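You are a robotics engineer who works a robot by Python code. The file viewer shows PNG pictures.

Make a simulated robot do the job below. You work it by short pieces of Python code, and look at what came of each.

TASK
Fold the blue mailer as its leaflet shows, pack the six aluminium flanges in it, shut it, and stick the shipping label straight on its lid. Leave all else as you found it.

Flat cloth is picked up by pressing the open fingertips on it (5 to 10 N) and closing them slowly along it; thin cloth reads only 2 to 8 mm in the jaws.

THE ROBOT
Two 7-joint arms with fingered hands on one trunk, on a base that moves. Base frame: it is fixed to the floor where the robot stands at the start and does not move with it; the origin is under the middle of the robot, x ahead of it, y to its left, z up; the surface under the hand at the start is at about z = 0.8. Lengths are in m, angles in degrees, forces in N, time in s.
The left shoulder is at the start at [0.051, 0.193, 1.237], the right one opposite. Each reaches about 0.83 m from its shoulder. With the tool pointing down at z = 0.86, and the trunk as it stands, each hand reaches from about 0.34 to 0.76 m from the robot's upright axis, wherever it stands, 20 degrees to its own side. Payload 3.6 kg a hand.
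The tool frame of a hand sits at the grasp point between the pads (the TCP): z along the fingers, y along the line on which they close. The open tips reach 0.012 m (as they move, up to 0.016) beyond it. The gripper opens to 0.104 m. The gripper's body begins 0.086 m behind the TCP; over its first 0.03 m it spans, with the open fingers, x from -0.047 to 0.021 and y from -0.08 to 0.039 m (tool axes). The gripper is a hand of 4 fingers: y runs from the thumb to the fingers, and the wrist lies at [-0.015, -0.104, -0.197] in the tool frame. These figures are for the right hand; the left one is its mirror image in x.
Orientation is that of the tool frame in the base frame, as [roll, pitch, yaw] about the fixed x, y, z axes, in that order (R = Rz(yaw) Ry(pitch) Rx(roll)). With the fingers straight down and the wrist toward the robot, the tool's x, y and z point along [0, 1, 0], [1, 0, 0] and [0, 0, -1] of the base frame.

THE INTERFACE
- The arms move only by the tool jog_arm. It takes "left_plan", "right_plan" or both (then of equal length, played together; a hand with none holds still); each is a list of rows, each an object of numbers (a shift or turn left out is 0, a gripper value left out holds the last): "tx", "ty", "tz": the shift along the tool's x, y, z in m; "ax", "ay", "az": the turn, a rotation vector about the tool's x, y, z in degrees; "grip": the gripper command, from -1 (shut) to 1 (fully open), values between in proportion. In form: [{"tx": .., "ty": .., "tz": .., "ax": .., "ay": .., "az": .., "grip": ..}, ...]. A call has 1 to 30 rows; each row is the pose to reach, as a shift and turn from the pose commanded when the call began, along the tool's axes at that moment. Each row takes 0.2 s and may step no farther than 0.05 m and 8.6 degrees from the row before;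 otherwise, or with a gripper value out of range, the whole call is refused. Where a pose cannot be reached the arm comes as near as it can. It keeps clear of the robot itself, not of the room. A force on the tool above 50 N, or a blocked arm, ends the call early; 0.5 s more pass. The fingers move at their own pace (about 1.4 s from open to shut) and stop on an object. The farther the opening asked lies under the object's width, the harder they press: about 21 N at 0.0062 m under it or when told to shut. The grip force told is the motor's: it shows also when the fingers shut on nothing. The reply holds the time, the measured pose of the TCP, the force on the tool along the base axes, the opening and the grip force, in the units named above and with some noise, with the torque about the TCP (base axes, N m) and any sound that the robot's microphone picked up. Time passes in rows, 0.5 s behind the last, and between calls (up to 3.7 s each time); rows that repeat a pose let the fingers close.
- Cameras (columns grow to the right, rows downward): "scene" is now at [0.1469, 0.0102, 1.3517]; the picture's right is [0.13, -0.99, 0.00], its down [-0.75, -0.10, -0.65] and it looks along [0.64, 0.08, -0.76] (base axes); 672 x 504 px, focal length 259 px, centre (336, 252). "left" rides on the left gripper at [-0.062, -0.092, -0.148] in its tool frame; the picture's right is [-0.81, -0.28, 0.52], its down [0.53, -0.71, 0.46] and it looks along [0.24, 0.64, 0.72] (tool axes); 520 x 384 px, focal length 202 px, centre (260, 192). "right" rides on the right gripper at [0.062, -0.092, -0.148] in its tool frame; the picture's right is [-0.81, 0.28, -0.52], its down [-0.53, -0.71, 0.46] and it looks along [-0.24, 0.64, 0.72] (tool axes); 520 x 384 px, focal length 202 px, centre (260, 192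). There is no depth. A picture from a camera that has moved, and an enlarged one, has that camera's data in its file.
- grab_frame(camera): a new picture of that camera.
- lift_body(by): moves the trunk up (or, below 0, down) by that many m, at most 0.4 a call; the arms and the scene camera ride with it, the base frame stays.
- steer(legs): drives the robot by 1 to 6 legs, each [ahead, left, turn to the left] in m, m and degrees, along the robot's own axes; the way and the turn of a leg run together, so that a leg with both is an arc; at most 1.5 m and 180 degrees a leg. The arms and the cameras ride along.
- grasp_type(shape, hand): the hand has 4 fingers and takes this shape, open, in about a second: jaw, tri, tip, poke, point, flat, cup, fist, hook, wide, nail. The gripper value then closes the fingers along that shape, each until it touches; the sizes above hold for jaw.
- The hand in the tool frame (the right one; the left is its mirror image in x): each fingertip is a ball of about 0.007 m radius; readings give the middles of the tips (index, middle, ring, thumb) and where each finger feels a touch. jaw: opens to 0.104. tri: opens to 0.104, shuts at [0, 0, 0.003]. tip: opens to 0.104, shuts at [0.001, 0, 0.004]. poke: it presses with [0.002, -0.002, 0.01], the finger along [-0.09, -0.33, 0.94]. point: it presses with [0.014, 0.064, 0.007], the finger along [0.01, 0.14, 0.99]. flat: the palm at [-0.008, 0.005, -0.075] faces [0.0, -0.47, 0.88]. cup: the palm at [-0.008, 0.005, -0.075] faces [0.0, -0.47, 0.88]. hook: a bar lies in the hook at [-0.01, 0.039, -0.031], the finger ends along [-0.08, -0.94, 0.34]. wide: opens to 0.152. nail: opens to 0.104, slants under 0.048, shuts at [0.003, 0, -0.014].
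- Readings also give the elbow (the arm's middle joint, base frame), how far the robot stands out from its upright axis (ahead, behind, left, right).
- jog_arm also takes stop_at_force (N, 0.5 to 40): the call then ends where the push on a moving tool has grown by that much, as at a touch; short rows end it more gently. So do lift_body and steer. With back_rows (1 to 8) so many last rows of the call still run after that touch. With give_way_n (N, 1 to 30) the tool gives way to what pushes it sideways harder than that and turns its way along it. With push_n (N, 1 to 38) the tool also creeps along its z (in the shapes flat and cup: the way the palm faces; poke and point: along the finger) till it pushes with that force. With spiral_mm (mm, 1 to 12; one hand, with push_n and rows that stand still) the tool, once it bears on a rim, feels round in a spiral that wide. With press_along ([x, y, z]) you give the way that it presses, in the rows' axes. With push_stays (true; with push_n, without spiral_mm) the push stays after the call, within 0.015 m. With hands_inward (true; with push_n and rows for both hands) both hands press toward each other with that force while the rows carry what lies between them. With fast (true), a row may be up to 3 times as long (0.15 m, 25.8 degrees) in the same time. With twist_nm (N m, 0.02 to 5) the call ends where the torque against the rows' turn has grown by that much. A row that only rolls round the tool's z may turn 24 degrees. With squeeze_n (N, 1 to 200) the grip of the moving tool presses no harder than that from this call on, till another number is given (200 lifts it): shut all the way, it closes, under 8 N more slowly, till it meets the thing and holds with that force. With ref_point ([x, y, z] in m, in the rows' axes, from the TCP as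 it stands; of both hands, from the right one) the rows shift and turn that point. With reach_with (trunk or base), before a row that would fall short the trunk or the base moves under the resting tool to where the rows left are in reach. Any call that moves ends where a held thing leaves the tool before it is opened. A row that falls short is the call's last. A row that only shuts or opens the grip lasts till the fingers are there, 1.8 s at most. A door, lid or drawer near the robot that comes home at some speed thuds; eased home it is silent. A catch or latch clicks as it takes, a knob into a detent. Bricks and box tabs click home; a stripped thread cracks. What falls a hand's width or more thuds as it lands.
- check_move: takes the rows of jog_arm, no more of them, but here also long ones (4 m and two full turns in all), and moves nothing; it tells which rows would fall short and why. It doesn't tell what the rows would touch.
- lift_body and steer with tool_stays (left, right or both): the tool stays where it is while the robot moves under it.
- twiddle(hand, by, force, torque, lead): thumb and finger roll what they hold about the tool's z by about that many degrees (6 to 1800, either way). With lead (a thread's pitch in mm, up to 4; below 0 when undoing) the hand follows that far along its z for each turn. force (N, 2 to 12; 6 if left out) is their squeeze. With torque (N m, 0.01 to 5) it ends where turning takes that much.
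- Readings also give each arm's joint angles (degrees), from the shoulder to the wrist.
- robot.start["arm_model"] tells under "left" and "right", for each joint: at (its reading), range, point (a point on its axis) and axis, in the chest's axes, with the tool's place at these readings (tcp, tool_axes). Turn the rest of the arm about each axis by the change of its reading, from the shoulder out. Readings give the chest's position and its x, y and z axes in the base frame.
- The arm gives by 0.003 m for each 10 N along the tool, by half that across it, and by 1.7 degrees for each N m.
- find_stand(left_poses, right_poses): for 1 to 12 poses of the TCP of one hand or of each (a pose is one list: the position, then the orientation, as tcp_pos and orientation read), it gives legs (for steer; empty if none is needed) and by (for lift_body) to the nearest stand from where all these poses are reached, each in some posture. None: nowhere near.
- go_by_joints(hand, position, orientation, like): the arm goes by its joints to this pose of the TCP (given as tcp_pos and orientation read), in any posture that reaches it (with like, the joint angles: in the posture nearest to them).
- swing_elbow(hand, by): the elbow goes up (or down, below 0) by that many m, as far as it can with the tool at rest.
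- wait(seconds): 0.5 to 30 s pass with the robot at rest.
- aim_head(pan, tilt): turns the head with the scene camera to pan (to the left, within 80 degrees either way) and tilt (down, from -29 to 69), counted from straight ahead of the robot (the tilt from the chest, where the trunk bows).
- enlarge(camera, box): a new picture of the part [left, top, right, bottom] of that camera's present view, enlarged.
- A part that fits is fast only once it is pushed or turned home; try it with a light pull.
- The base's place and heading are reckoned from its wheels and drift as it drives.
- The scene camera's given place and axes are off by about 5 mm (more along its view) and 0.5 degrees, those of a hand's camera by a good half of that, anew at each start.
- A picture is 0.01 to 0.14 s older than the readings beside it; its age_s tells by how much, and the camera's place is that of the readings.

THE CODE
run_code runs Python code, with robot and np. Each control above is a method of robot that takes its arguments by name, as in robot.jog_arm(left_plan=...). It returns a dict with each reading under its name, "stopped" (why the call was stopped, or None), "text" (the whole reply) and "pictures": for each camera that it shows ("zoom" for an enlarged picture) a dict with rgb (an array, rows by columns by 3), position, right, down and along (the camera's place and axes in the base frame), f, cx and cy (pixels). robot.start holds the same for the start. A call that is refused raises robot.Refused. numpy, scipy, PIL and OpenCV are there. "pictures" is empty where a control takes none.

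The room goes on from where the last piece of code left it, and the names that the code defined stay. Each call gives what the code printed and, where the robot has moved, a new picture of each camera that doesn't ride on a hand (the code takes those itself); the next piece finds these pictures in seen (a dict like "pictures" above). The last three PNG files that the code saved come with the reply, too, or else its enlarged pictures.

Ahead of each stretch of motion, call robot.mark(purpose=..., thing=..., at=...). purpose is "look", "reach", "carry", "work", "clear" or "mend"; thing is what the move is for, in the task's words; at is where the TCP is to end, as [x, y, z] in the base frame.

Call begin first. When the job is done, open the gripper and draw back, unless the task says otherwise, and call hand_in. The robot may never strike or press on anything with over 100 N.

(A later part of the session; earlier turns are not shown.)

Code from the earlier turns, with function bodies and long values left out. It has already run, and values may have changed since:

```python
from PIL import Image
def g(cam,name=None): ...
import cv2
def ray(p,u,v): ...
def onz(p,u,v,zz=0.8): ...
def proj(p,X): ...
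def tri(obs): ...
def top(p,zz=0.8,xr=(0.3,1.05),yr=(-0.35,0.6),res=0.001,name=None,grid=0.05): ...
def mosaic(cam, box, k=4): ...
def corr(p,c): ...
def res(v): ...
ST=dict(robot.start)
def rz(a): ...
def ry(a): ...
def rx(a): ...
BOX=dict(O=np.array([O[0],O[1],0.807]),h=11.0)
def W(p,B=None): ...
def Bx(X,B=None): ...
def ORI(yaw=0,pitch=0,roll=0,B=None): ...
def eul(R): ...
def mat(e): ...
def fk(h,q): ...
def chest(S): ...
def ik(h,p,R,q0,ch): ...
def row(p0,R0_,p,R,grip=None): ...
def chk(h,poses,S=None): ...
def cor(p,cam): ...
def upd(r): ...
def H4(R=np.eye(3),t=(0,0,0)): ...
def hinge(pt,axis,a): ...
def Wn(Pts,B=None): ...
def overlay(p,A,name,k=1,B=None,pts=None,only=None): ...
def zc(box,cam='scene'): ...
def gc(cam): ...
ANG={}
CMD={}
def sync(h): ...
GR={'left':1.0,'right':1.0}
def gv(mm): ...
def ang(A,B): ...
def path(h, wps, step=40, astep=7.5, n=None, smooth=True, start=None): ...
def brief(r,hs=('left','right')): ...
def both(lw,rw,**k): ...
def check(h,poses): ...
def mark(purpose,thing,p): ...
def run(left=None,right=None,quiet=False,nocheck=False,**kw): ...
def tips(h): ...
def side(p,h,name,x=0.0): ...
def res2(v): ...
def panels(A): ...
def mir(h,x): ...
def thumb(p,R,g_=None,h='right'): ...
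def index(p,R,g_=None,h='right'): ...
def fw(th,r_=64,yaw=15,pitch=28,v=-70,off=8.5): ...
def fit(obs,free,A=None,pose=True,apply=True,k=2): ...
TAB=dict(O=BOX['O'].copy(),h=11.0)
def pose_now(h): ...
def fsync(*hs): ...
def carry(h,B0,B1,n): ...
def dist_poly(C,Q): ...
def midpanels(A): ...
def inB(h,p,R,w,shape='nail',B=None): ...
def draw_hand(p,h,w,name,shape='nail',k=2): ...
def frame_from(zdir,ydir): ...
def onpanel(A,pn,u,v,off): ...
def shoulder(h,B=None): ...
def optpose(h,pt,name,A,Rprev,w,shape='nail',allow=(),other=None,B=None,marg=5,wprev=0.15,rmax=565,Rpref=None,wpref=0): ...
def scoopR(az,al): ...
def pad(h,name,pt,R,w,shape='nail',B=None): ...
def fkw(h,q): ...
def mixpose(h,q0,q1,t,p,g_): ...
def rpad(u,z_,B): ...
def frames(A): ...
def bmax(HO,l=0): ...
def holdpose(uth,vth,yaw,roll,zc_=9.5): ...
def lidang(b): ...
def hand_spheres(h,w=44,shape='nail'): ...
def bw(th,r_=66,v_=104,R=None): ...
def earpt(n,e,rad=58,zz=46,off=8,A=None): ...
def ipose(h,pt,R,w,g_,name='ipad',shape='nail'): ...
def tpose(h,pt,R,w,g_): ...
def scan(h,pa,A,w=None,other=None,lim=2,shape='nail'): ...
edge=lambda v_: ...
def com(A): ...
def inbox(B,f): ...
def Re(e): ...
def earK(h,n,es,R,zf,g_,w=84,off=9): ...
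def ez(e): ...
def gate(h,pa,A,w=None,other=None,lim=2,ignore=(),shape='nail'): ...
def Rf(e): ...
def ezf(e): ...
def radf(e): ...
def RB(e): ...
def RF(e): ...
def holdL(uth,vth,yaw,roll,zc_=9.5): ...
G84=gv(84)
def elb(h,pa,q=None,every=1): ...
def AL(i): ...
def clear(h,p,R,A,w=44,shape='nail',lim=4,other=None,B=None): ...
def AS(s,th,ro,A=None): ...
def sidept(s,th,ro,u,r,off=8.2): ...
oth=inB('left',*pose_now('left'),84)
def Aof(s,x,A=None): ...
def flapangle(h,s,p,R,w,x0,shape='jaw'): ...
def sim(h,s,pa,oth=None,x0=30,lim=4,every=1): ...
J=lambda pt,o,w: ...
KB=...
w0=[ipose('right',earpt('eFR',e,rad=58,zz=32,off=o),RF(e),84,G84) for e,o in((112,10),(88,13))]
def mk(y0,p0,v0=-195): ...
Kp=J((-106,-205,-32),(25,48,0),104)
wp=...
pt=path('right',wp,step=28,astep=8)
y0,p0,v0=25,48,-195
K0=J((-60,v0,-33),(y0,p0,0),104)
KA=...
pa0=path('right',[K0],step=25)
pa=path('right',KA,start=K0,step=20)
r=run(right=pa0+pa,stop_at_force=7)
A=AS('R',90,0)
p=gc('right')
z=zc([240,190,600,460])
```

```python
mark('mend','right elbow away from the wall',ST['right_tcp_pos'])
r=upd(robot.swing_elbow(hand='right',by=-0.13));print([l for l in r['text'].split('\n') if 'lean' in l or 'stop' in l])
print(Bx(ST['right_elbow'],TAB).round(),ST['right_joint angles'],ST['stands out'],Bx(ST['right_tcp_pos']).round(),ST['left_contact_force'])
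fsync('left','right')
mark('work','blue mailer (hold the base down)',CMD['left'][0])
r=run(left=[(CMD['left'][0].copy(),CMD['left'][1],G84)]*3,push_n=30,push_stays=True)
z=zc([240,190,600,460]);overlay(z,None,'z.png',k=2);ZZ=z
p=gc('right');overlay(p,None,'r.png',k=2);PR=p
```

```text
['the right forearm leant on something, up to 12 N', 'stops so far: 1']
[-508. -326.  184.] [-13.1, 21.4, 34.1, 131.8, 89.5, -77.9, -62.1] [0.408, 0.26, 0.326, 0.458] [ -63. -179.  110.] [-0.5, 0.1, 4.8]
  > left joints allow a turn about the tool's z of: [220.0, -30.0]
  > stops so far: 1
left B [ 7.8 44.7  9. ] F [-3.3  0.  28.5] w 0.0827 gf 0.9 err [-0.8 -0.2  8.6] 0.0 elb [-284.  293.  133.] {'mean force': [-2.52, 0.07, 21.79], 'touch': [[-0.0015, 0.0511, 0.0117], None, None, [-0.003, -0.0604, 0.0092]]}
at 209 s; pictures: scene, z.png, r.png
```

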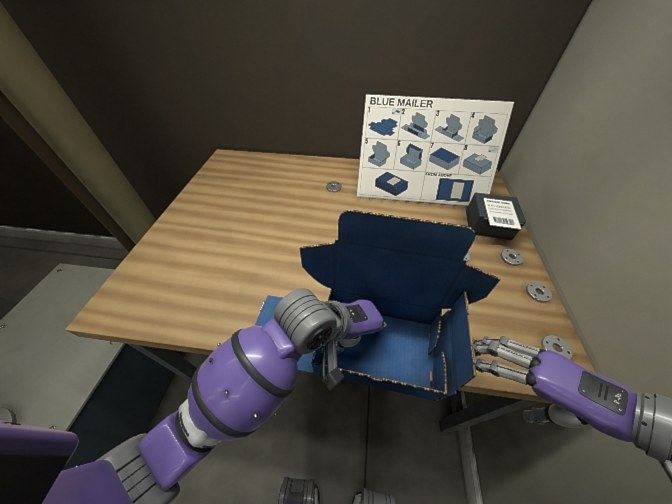

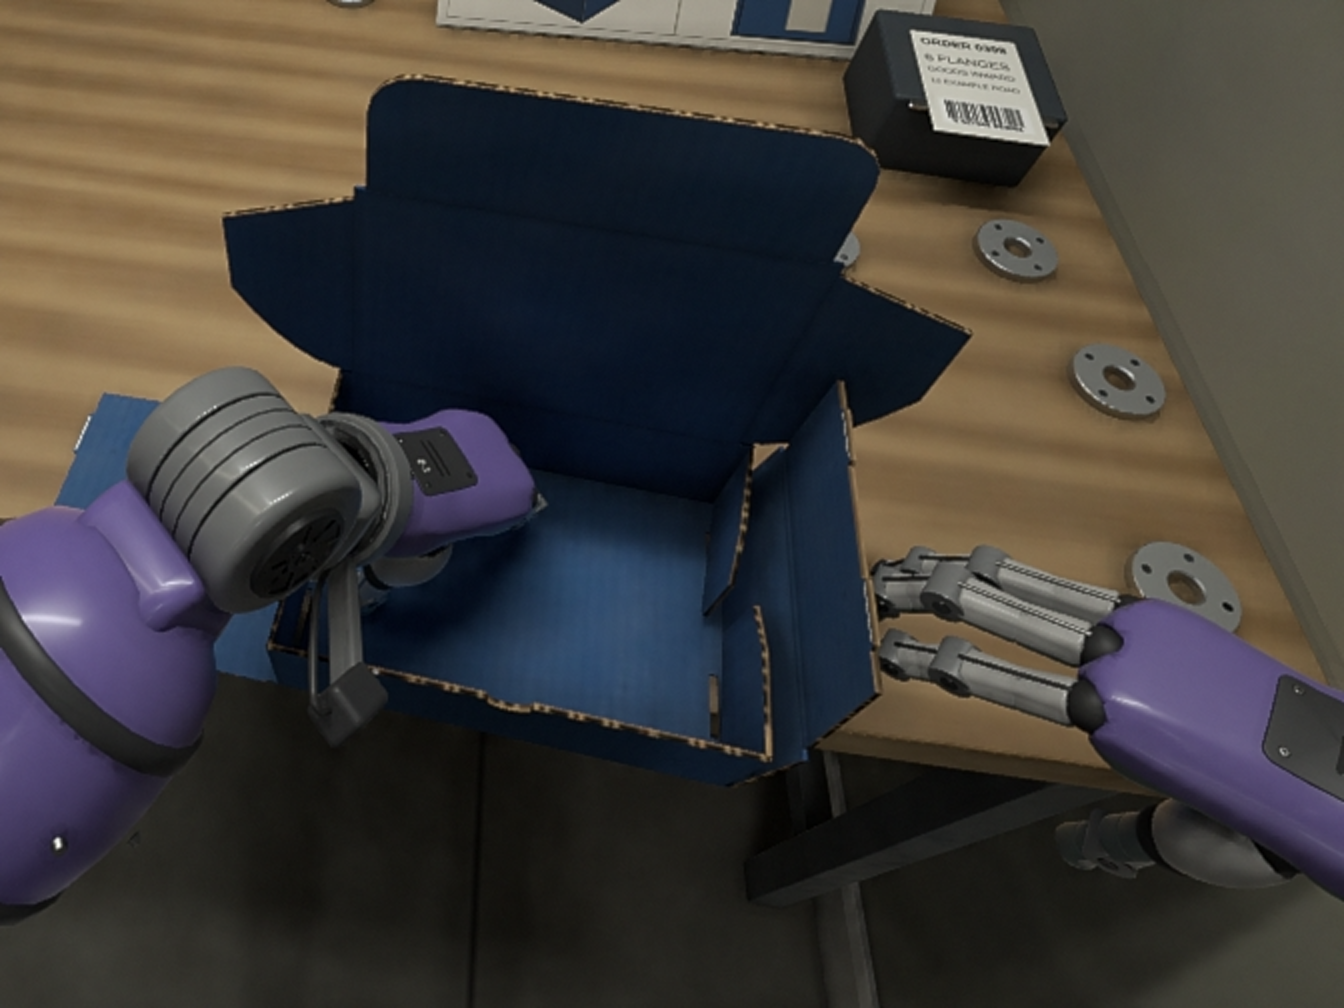

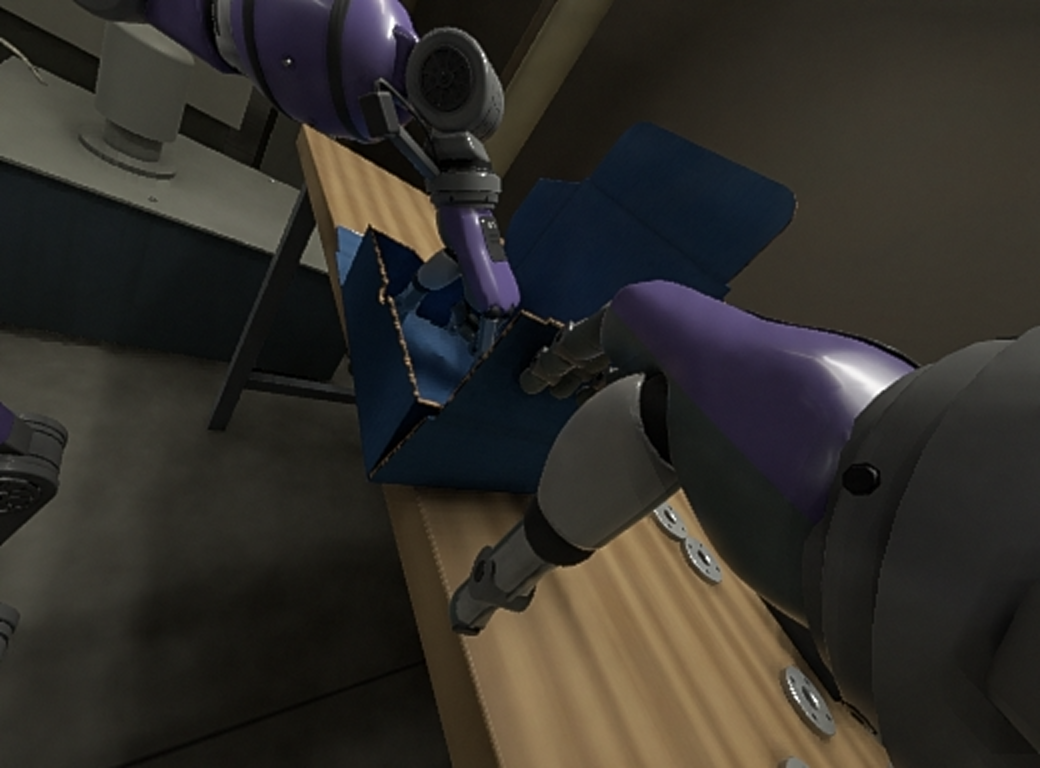

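```python
A=AS('R',80,6);A['wR']=0
obs=[(ZZ,'iL',(70.3,271),(104,394)),(ZZ,'f',(-77,-114),(727,785)),(ZZ,'f',(-150.5,-114),(769,759)),(ZZ,'f',(-150.5,114),(268,647)),(ZZ,'b',(77,-114),(714,501)),
 (ZZ,'iR',(-70.3,-271),(877,694)),(ZZ,'iR',(70.3,-271),(838,381)),(ZZ,'sR',(-77,-192.5),(805,755)),(ZZ,'sR',(77,-192.5),(782,447)),(ZZ,'wR',(269.5,-171.5),(971,335)),(ZZ,'wL',(269.5,171.5),(223,217)),
 (PR,'f',(-77,-114),(369,480)),(PR,'f',(-150.5,-114),(418,400)),(PR,'iR',(-70.3,-271),(522,312)),(PR,'f',(-150.5,114),(372,227)),(PR,'sR',(-77,-192.5),(437,414))]
B,a=fit(obs,['f','b','sR','iR','wR','wL'],A=A,apply=False)
overlay(ZZ,a,'z.png',k=2,B=B)
```

```text
shift [2.2 3.4 0. ] h 6.73 {'f': np.float64(87.3), 'b': np.float64(88.6), 'sR': np.float64(80.8), 'iR': np.float64(6.4), 'wR': np.float64(4.7), 'wL': np.float64(6.6)} res mm [ 0.1 -0.5 -1.8 -1.3  1.3 -1.4  1.2 -1.   0.6  0.2  0.5 -1.5  0.2 -1.3  0.2  0.6 -0.6 -1.4  0.6 -0.1  0.4  0.1 -1.  -0.8 -0.2  0.3 -0.2 -0.  -2.5 -0.5 -5.
  2. ]
at 209 s; pictures: z.png
```

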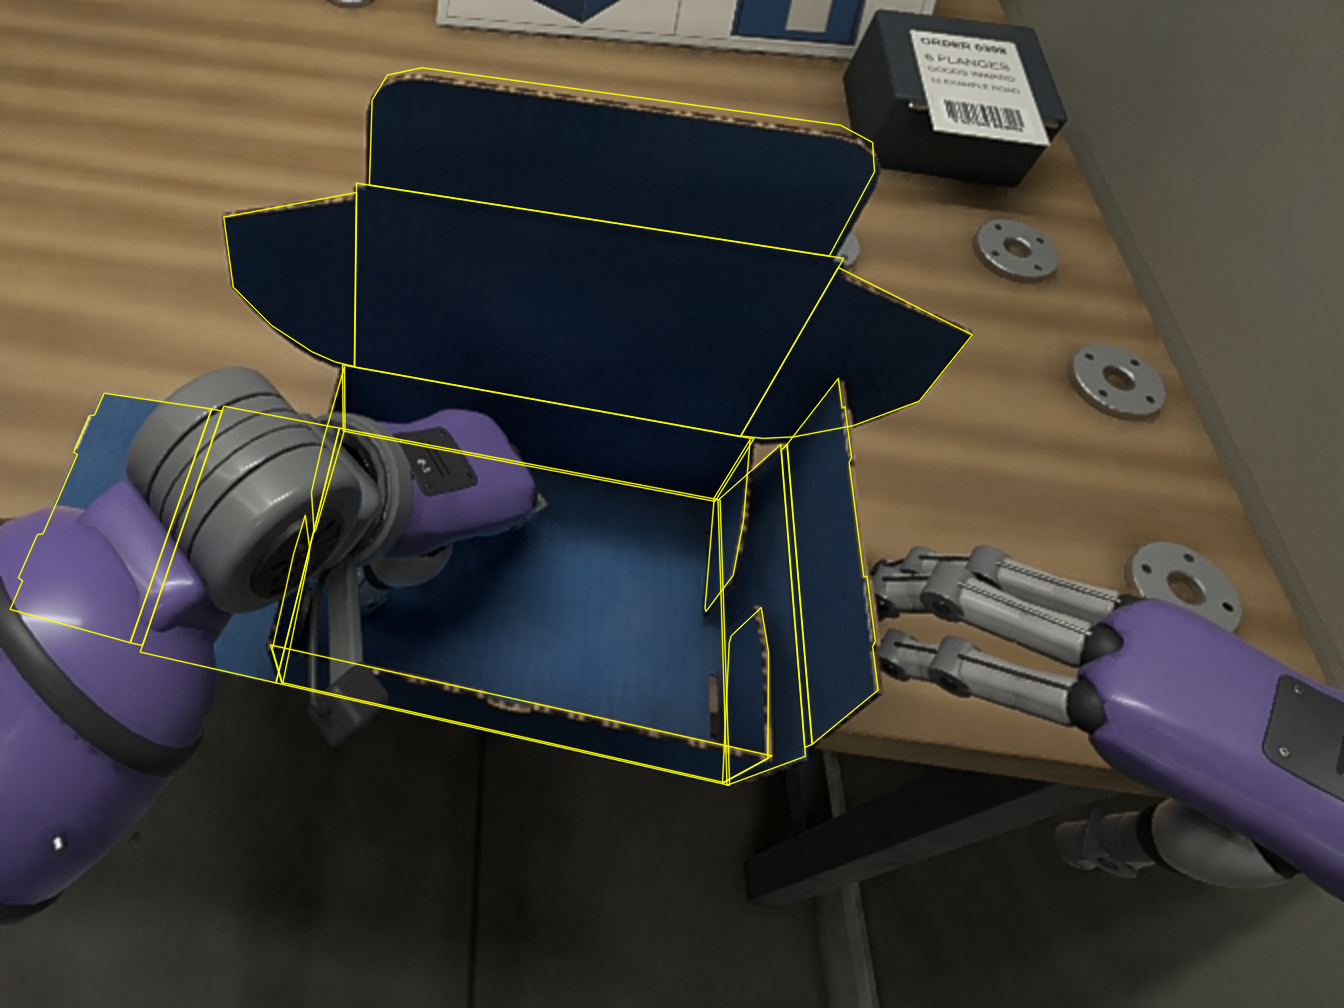

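```python
BOX.update(B);ANG.update(f=87.3,b=89,wR=2,wL=5)
oth=inB('left',*pose_now('left'),84)
fsync('right');GR['right']=1.0
KB=[J(sidept('R',90,3,-36,49),(66,21,0),104),J(sidept('R',90,22,-30,50),(78,18,0),100),J(sidept('R',90,45,-24,50),(88,18,0),88),J(sidept('R',90,70,-20,50),(90,21,0),74),J(sidept('R',90,90,-20,50),(90,23,0),62)]
pa=path('right',KB,step=14)
sim('right','R',pa,oth,x0=115)
mark('work','blue mailer right inner wall',pa[-1][0])
r=run(right=pa[:4],stop_at_force=8);print(ST['stands out'],ST['right_joint angles'])
if not r['stopped'] and ST['stands out'][3]<0.48:
    r=run(right=pa[4:],stop_at_force=8);print(ST['stands out'],ST['right_joint angles'])
print(ST['left_contact_force'],Bx(tips('right')).round())
A=AS('R',90,90)
p=gc('right');overlay(p,A,'r.png',k=2,pts=tips('right'))
z=zc([240,190,600,460]);overlay(z,A,'z.png',k=2,pts=tips('right'))
```

```text
0 92.0 ipad w 104 pad [ -36. -123.  132.] th [ -76. -226.   90.] wr [-201. -382.  260.] {}
1 102.0 ipad w 102 pad [ -32. -114.  133.] th [ -61. -220.   95.] wr [-172. -377.  267.] {}
2 113.0 ipad w 99 pad [ -30. -104.  132.] th [ -46. -211.   97.] wr [-144. -369.  272.] {}
3 122.0 ipad w 94 pad [-26. -95. 129.] th [ -34. -198.   96.] wr [-123. -360.  270.] {}
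4 133.0 ipad w 89 pad [-24. -86. 124.] th [ -24. -185.   93.] wr [-105. -351.  267.] {}
5 143.0 ipad w 83 pad [-22. -79. 118.] th [ -19. -171.   87.] wr [ -97. -343.  258.] {}
6 155.0 ipad w 76 pad [-20. -72. 110.] th [ -16. -157.   79.] wr [ -91. -336.  246.] {}
7 166.0 ipad w 69 pad [-20. -66. 100.] th [ -15. -145.   70.] wr [ -89. -331.  233.] {}
8 179.0 ipad w 62 pad [-20. -62.  89.] th [ -15. -133.   59.] wr [ -89. -326.  218.] {}
  > right joints allow a turn about the tool's z of: [60.0, -170.0]
  > stops so far: 1
right B [ -26.1 -149.8  115. ] F [-0.9 -1.6  0. ] w 0.0942 gf 0.0 err [ 0.4 -2.2 -0.2] 0.5 elb [-305. -351.  184.] {'touch': [[0.0117, 0.0589, 0.01], None, None, None]}
[0.409, 0.26, 0.326, 0.465] [7.3, 35.3, 15.6, 122.7, 91.2, -87.2, -61.5]
  > right joints allow a turn about the tool's z of: [100.0, -160.0]
  > stops so far: 1
right B [ -14.8 -100.    77.8] F [ 0.2 -0.5  2.5] w 0.0608 gf 0.1 err [-0.6 -1.3  0.2] 0.6 elb [-278. -323.  166.] {'touch': [None, [-0.0103, 0.0371, 0.0117], None, None]}
[0.409, 0.26, 0.326, 0.432] [13.8, 30.9, 3.9, 113.5, 90.1, -85.9, -70.2]
[-2.0, -1.2, 29.4] [[ -20.  -62.   90.]
 [  -3.  -63.   89.]
 [  12.  -65.   93.]
 [ -15. -136.   58.]]
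at 214 s; pictures: scene, r.png, z.png
```

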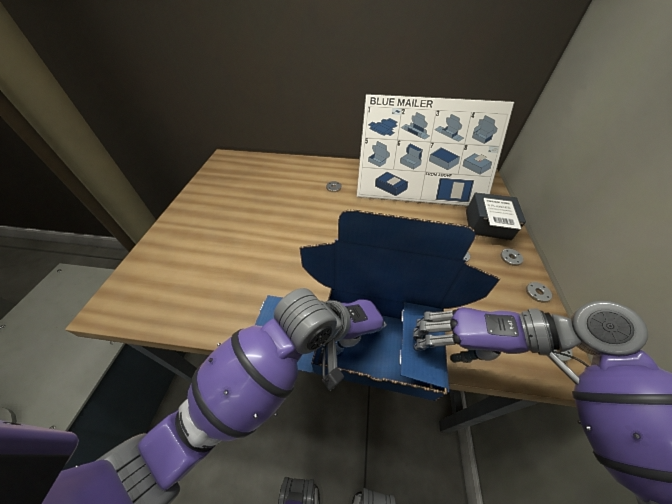

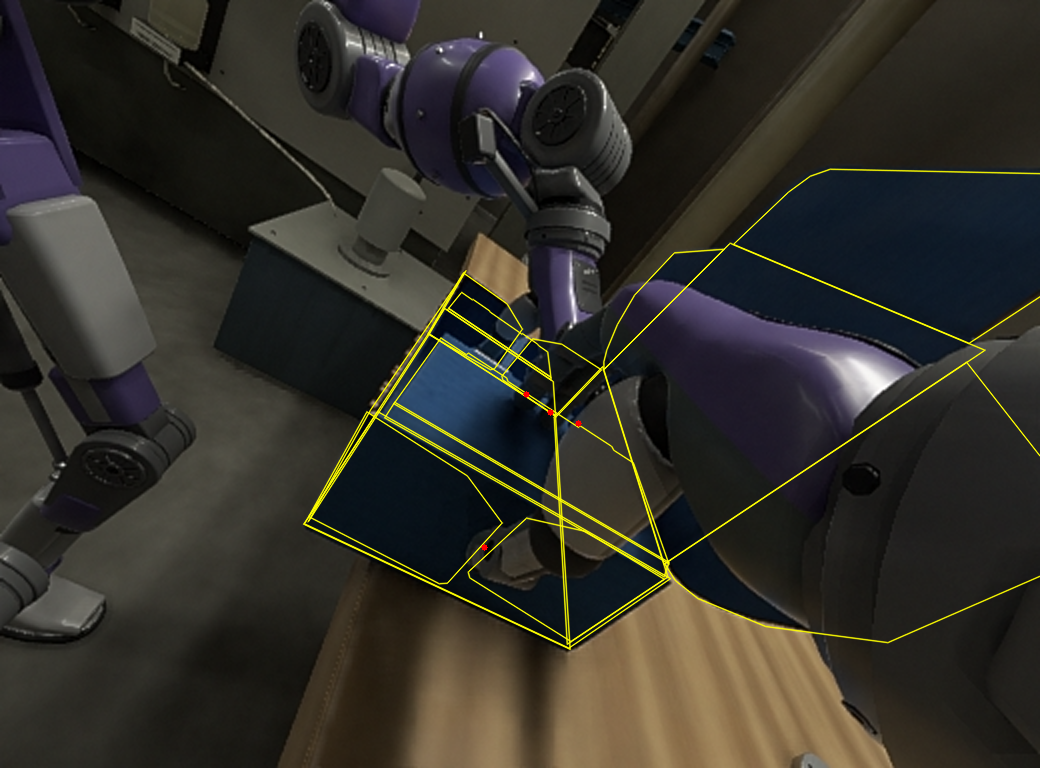

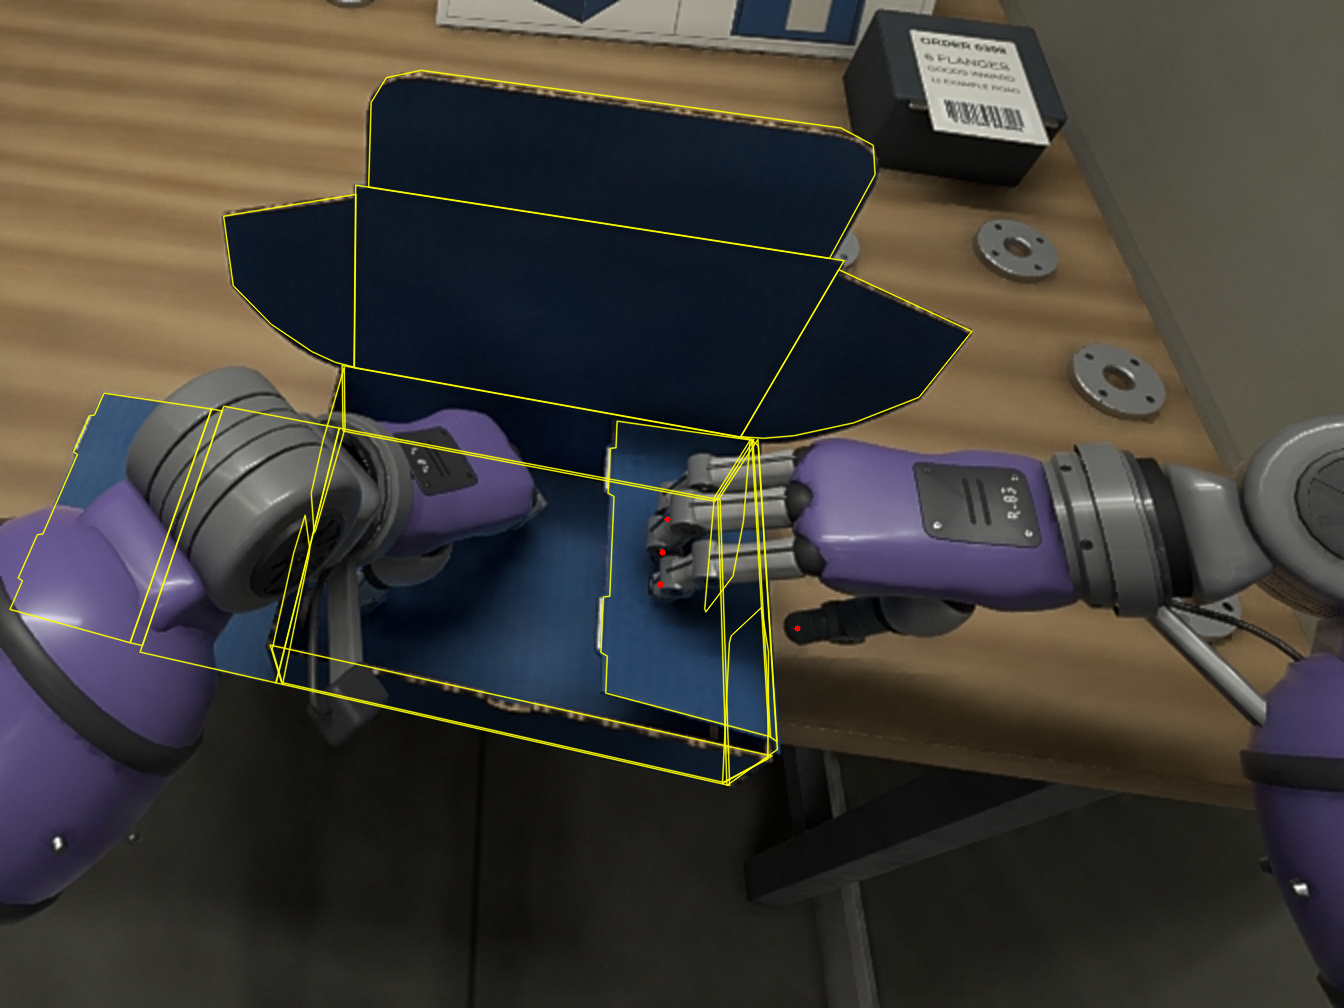

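```python
def pinchpose(h,s,ro,r_,zt,u=-18,vt=128.5,off=8.2):
    sg=1 if s=='L' else -1
    P=sidept(s,90,ro,u,r_,off);T=np.array([u,sg*vt,zt])
    d=np.hypot(P[1]-T[1],P[2]-T[2]);w=d-14.6;pit=np.degrees(np.arctan2(P[2]-T[2],abs(P[1]-T[1])))
    return ipose(h,P,ORI(-90*sg,pit,0),w,gv(w),shape='jaw'),w,pit
PP=[]
for ro,r_,zt in((100,50,60),(112,50,57),(125,49,54),(138,48,48),(150,47,42),(160,46,37),(170,46,34),(180,46,32)):
    k,w,pit=pinchpose('right','R',ro,r_,zt);PP.append(k)
    N,C,Rr=inB('right',k[0],k[1],w,'jaw')
    print(ro,round(w),round(pit),Bx(k[0]).round(),'pad',C[N=='ipad'][0].round(),'th',C[N=='tpad'][0].round(),clear('right',k[0],k[1],AS('R',90,ro),w,'jaw',lim=3,other=oth))
print(panels(AS('R',90,180))['iR'].round(1))
print(check('right',PP))
```

```text
100 55 16 [-12. -95.  74.] pad [-18. -61.  79.] th [ -13. -129.   61.] {'tpad/eFR': 1, 'tpad/sR': 3, 'midpad/iR': 1, 'ipad/iR': 0}
112 53 10 [-12. -95.  67.] pad [-18. -62.  68.] th [ -13. -129.   58.] {'tpad/eFR': 1, 'tpad/sR': 3, 'midpad/iR': 1, 'ipad/iR': 0}
125 48 3 [-12. -97.  60.] pad [-18. -66.  57.] th [ -13. -129.   55.] {'tpad/eFR': 1, 'tpad/sR': 3, 'midpad/iR': 1, 'ipad/iR': 0}
138 41 -1 [ -12. -100.   52.] pad [-18. -73.  47.] th [ -13. -128.   49.] {'tpad/eFR': 1, 'tpad/sR': 3, 'midpad/iR': 1, 'ipad/iR': 0}
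150 34 -2 [ -12. -104.   45.] pad [-18. -80.  40.] th [ -13. -128.   43.] {'tdist/eFR': 3, 'tpad/eFR': 1, 'tpad/sR': 3, 'midpad/iR': 1, 'ipad/iR': 0}
160 27 -2 [ -12. -107.   40.] pad [-18. -87.  36.] th [ -13. -128.   38.] {'tdist/eFR': 3, 'tpad/eFR': 1, 'tpad/sR': 3, 'midpad/iR': 1, 'ringpad/iR': 3, 'ipad/iR': 0}
170 19 -4 [ -12. -111.   37.] pad [-18. -95.  32.] th [ -13. -128.   35.] {'tdist/eFR': 2, 'tpad/eFR': 1, 'tpad/sR': 3, 'midpad/iR': 1, 'ringpad/iR': 2, 'ipad/iR': 0}
180 12 -6 [ -12. -115.   34.] pad [ -18. -102.   29.] th [ -13. -128.   33.] {'tdist/eFR': 2, 'tprox/eFR': 3, 'tpad/eFR': 1, 'midpad/eBR': 1, 'ringpad/eBR': -1, 'tpad/sR': 3, 'midpad/iR': 1, 'ringpad/iR': 1, 'ipad/iR': 0}
[[ -74.2 -111.7   75.5]
 [ -70.9 -111.7    3.3]
 [ -54.5 -111.7    3.3]
 [ -53.5 -111.7    0.3]
 [ -27.2 -111.7    0.3]
 [ -26.2 -111.7    3.3]
 [  26.2 -111.7    3.3]
 [  27.2 -111.7    0.3]
 [  53.5 -111.7    0.3]
 [  54.5 -111.7    3.3]
 [  70.9 -111.7    3.3]
 [  74.2 -111.7   75.5]]
every row is in reach
at 214 s; pictures: scene
```

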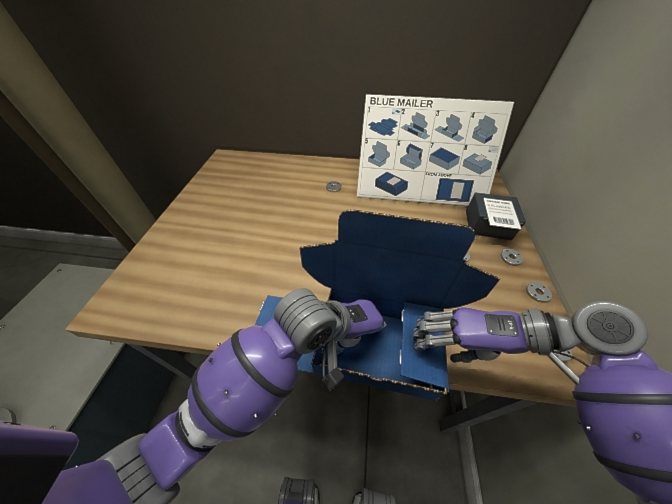

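```python
PP[0]=pinchpose('right','R',100,50,60,vt=130)[0]
mark('work','blue mailer right inner wall',PP[-1][0])
r=run(right=PP[:6],stop_at_force=10)
print(ST['stands out'],ST['right_joint angles'],ST['left_contact_force'],Bx(tips('right')).round())
A=AS('R',90,160)
p=gc('right');overlay(p,A,'r.png',k=2,pts=tips('right'))
z=zc([330,270,530,420]);overlay(z,A,'z.png',k=2,pts=tips('right'))
p=gc('left');overlay(p,A,'l.png',k=2,pts=tips('right'))
```

```text
> right joints allow a turn about the tool's z of: [90.0, -210.0]
  > stops so far: 1
right B [ -12.  -107.2   39.8] F [-0.2  1.7  1.1] w 0.0356 gf 4.7 err [ 0.1  0.1 -0.6] 0.5 elb [-249. -330.  172.] {'touch': [[0.0058, 0.0189, 0.0053], [-0.0121, 0.0186, 0.006], None, None]}
[0.409, 0.26, 0.326, 0.438] [20.3, 34.3, -10.3, 119.3, 65.9, -88.5, -55.5] [-3.2, -1.6, 29.3] [[ -18.  -83.   36.]
 [  -1.  -82.   36.]
 [  16.  -82.   39.]
 [ -13. -127.   38.]]
at 218 s; pictures: scene, r.png, z.png, l.png
```

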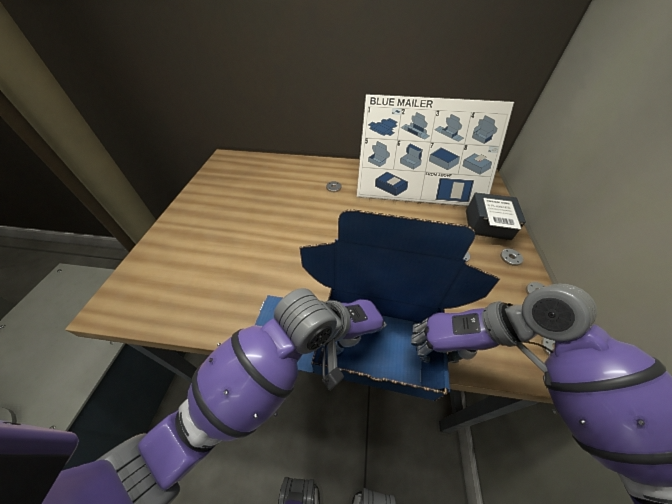

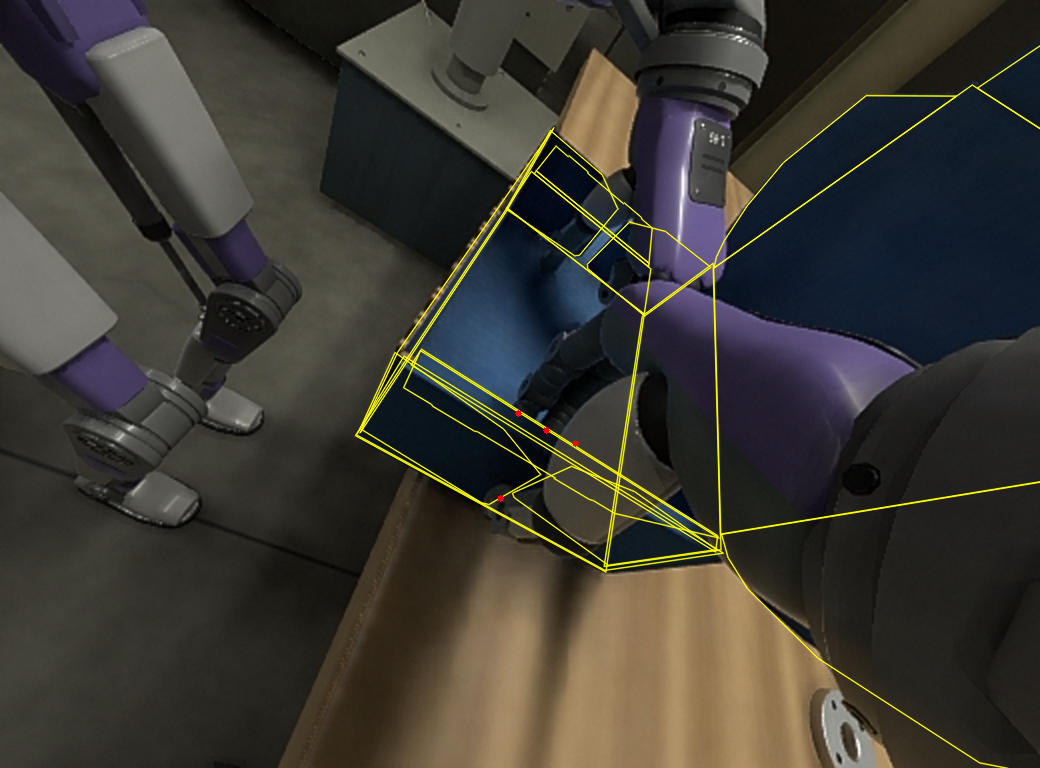

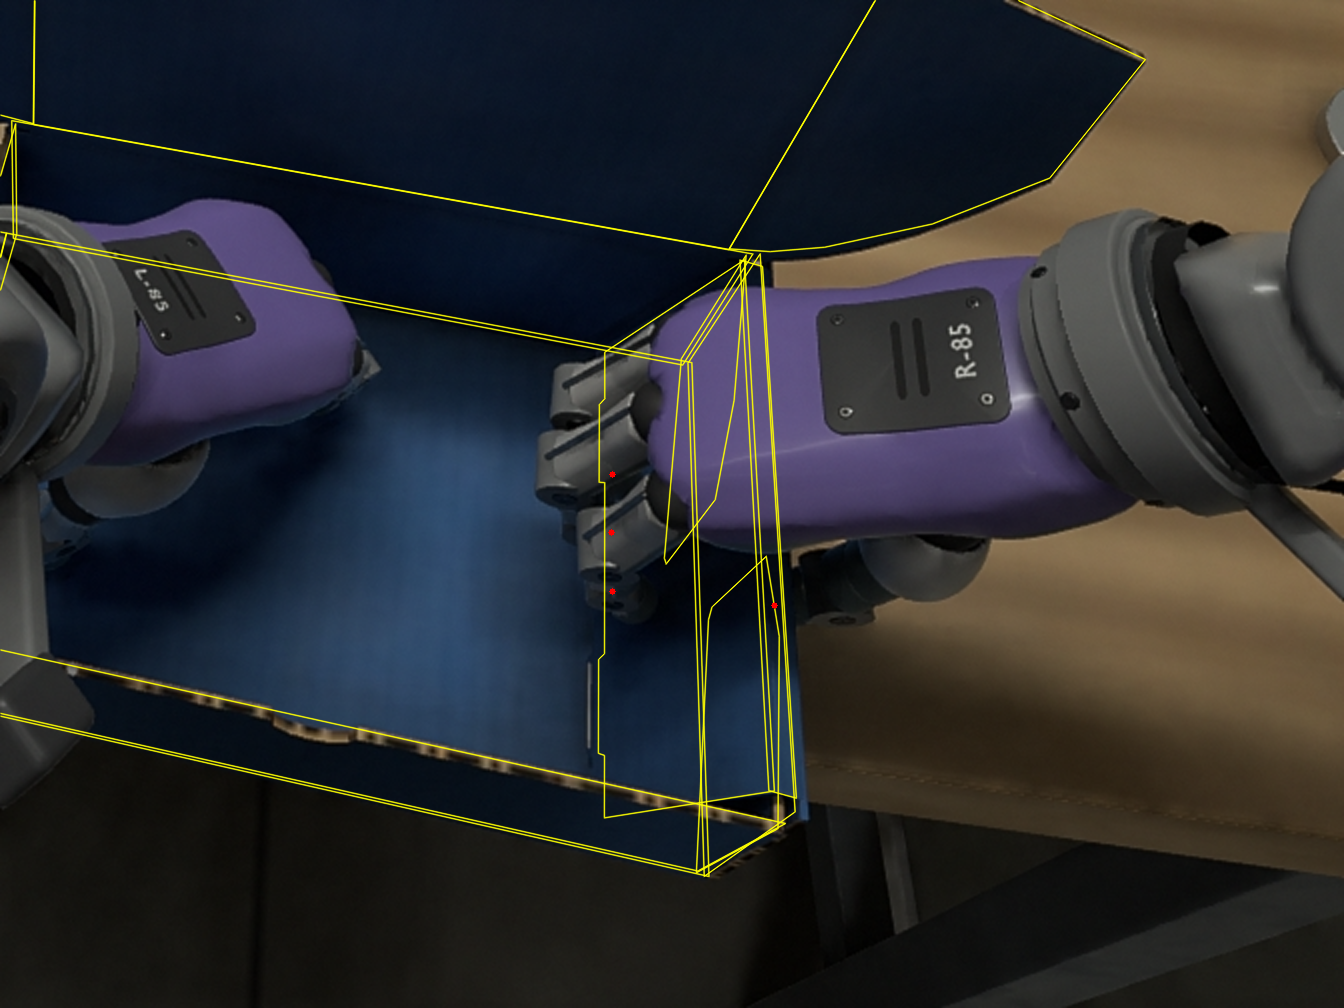

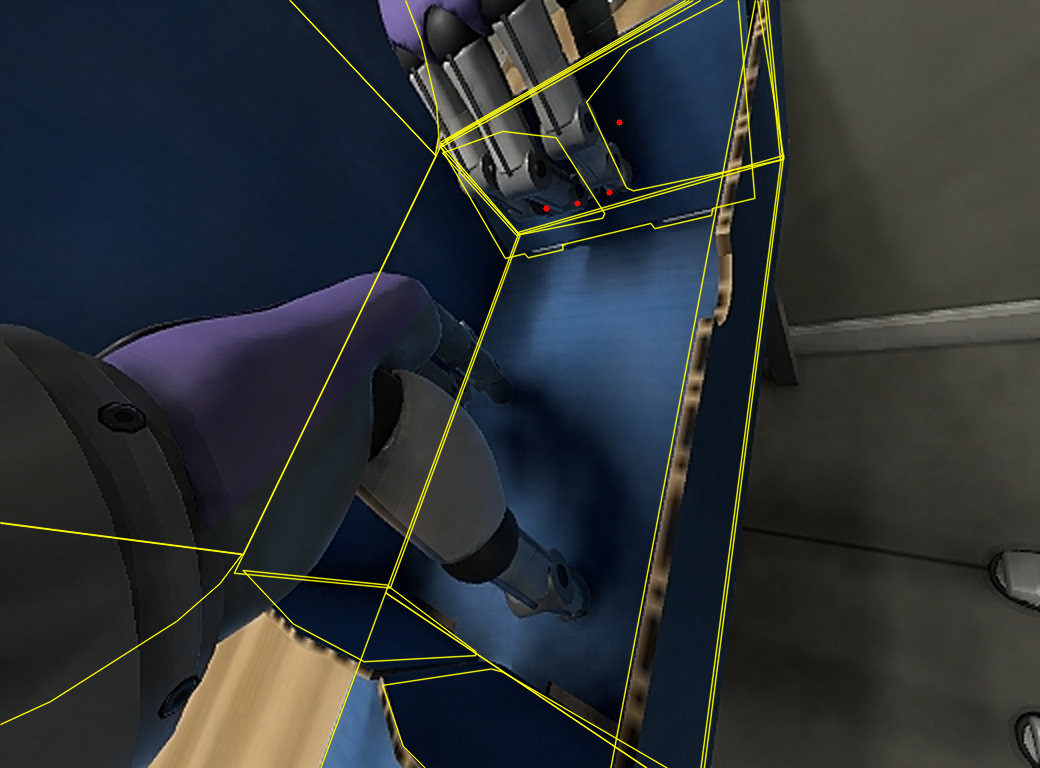

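```python
k1,k2=PP[6],PP[7]
R_=ORI(90,-3,0)
pa=[(k1[0],R_,gv(18)),(W((-12,-114,34)),R_,gv(9)),(W((-12,-115,33)),R_,gv(0)),(W((-12,-115,33)),R_,gv(0))]
r=run(right=pa,stop_at_force=14)
print([l for l in r['text'].split('\n') if 'sound' in l or 'click' in l or 'heard' in l])
print(ST['stands out'],ST['left_contact_force'],Bx(tips('right')).round())
A=AS('R',90,180)
z=zc([330,270,530,420]);overlay(z,None,'z.png',k=2)
p=zc([200,0,400,150],'left');overlay(p,None,'l.png',k=2)
```

```text
> right joints allow a turn about the tool's z of: [90.0, -200.0]
  > stops so far: 1
right B [ -11.6 -115.8   35.8] F [-0.5 -0.8  7.8] w 0.0173 gf 21.1 err [ 0.4 -0.8  2.8] 0.7 elb [-249. -334.  176.] {'touch': [[0.006, 0.0076, 0.0026], [-0.0111, 0.0075, 0.0033], None, [0.0008, -0.0011, -0.0006]]}
[]
[0.409, 0.26, 0.326, 0.441] [-2.3, -0.8, 29.6] [[ -18. -104.   33.]
 [  -0. -103.   33.]
 [  15.  -99.   36.]
 [ -13. -122.   36.]]
at 219 s; pictures: scene, z.png, l.png
```

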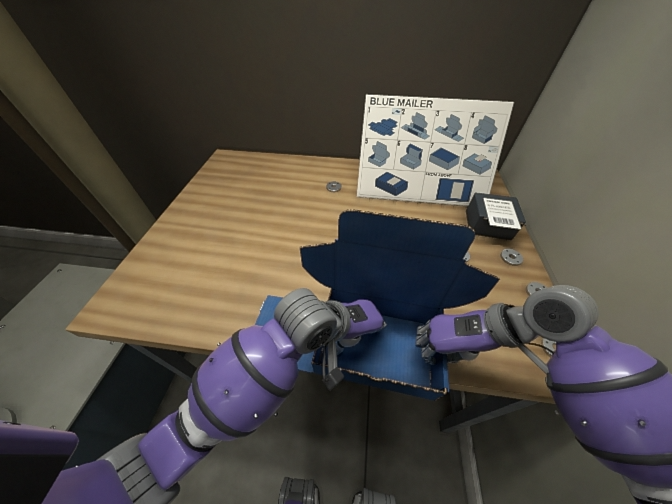

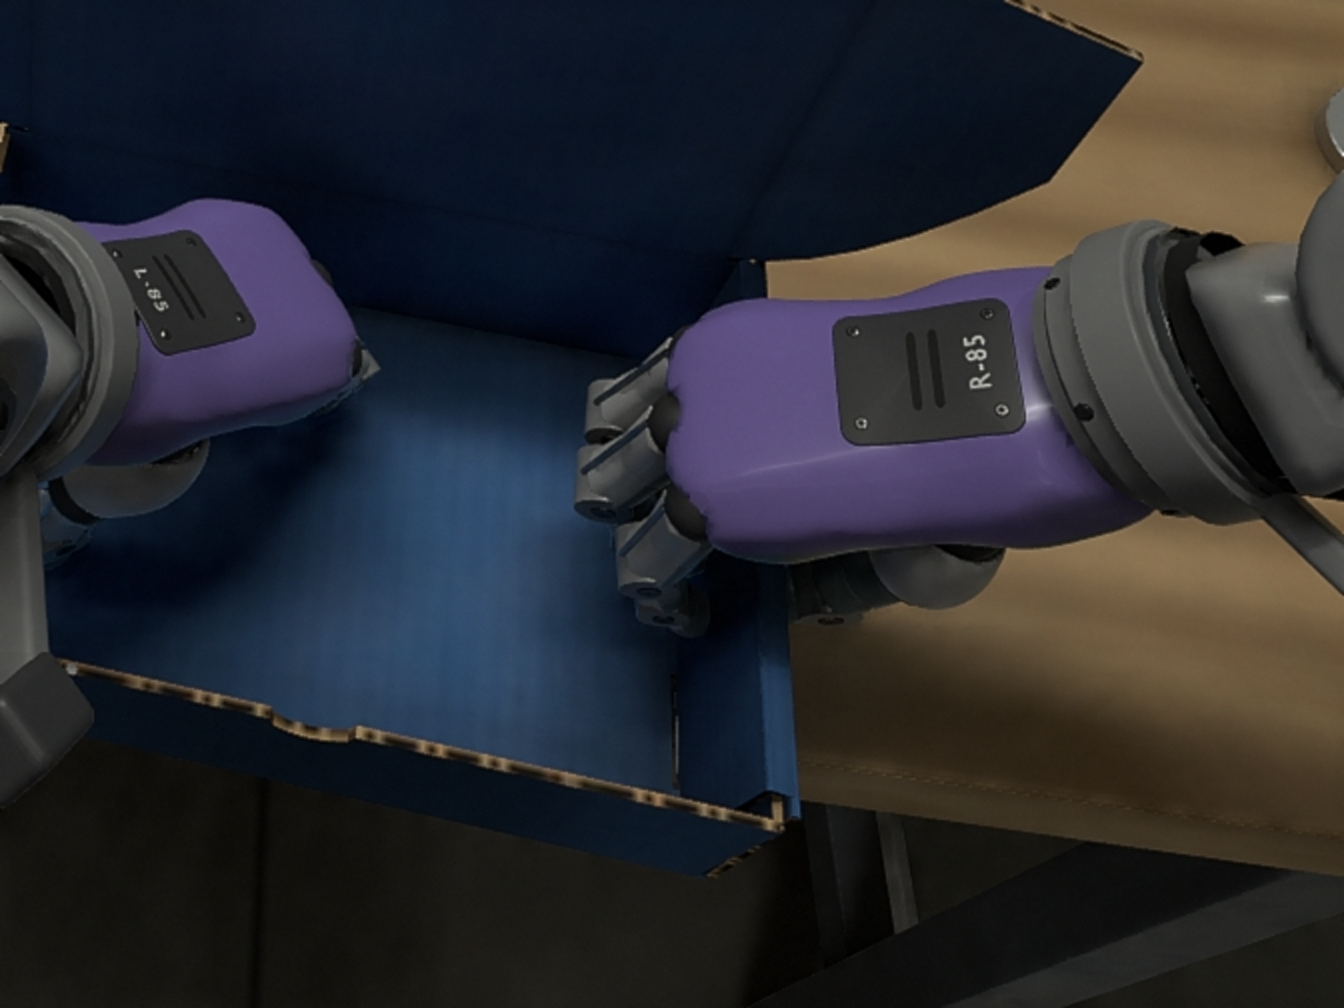

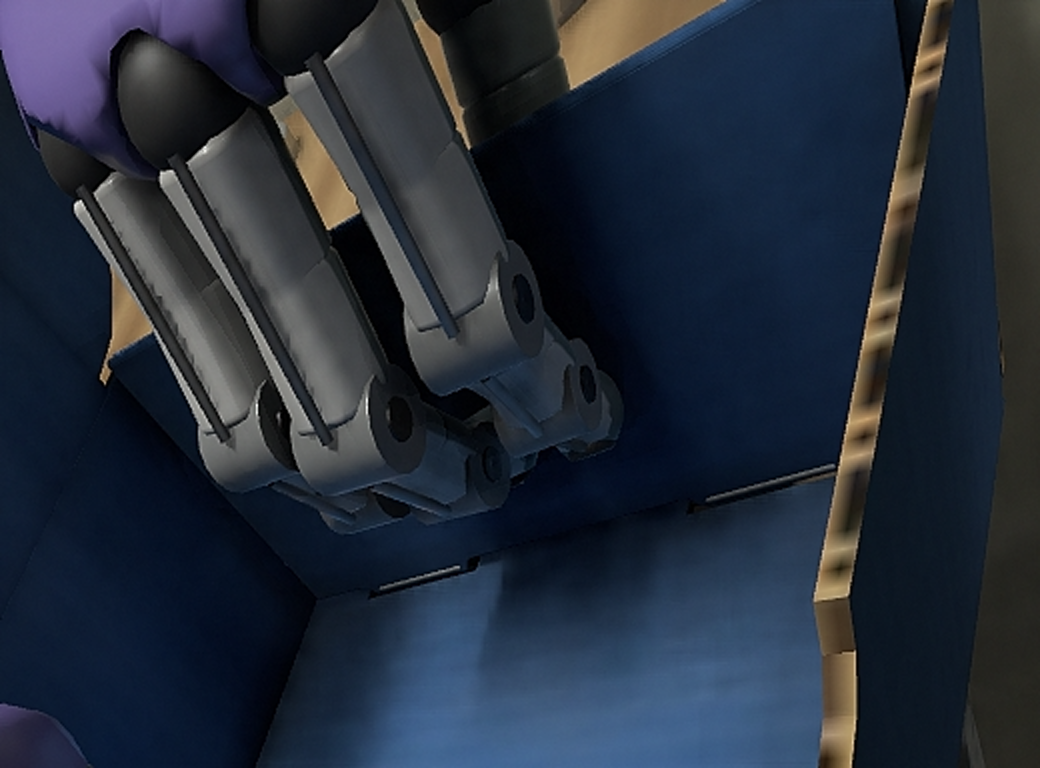

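```python
print(r['text'])
p=zc([260,70,380,160],'left');
im=np.clip(p['rgb'].astype(float)*2.2,0,255).astype(np.uint8);Image.fromarray(cv2.resize(im,None,fx=2,fy=2,interpolation=cv2.INTER_CUBIC)).save('l.png')
p=zc([400,355,460,400]);im=np.clip(p['rgb'].astype(float)*1.8,0,255).astype(np.uint8);Image.fromarray(cv2.resize(im,None,fx=1.5,fy=1.5,interpolation=cv2.INTER_CUBIC)).save('z.png')
```

```text
t: 219.1
left_tcp_pos: [0.4237, 0.1581, 0.8118]
left_orientation: [179.2, -4.5, 47.3]
left_contact_force: [-2.3, -0.8, 29.6]
left_still pressing with: 30
left_ft_torque: [0.2, 0.32, 0.01]
left_grip_width: 0.0828
left_finger_force: 0.6
left_shape: nail
left_fingertips: [[0.0008, 0.0461, 0.0039], [0.0084, -0.0039, -0.0478], [0.0253, -0.0065, -0.0561], [0.0011, -0.053, 0.0018]]
left_touch: [[-0.0021, 0.0524, 0.011], -, -, [-0.002, -0.0597, 0.0089]]
left_joint angles: [23.2, 15.1, -36.5, 118.8, 18.0, -73.0, -12.9]
left_elbow: [0.1023, 0.3693, 0.9361]
right_tcp_pos: [0.4251, -0.0001, 0.8388]
right_orientation: [-177.5, -0.1, -173.7]
right_contact_force: [-0.4, -0.9, 7.8]
right_ft_torque: [0.07, -0.02, 0.0]
right_grip_width: 0.0173
right_finger_force: 21.1
right_shape: jaw
right_fingertips: [[0.0063, 0.0118, 0.0026], [-0.0114, 0.0134, 0.0025], [-0.027, 0.0172, -0.0007], [0.0016, -0.0061, 0.0002]]
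right_touch: [[0.006, 0.0076, 0.0026], [-0.0111, 0.0075, 0.0033], -, [0.0008, -0.0011, -0.0006]]
right_joint angles: [19.9, 34.9, -10.3, 118.8, 65.3, -88.3, -56.2]
right_elbow: [0.2145, -0.2447, 0.9795]
right joints allow a turn about the tool's z of: [90.0, -200.0]
trunk travel left (down, up): [-0.465, 0.071]
robot x, y, heading: [0.0718, 0.0988, 11.3]
stands out: [0.409, 0.26, 0.326, 0.441]
chest position: [0.0994, 0.1047, 1.2453]
chest axes: [[0.916, 0.1796, -0.3587], [-0.1924, 0.9813, 0.0001], [0.352, 0.0689, 0.9335]]
head pan, tilt: [7.3, 49.4]
stops so far: 1
at 219 s; pictures: l.png, z.png
```

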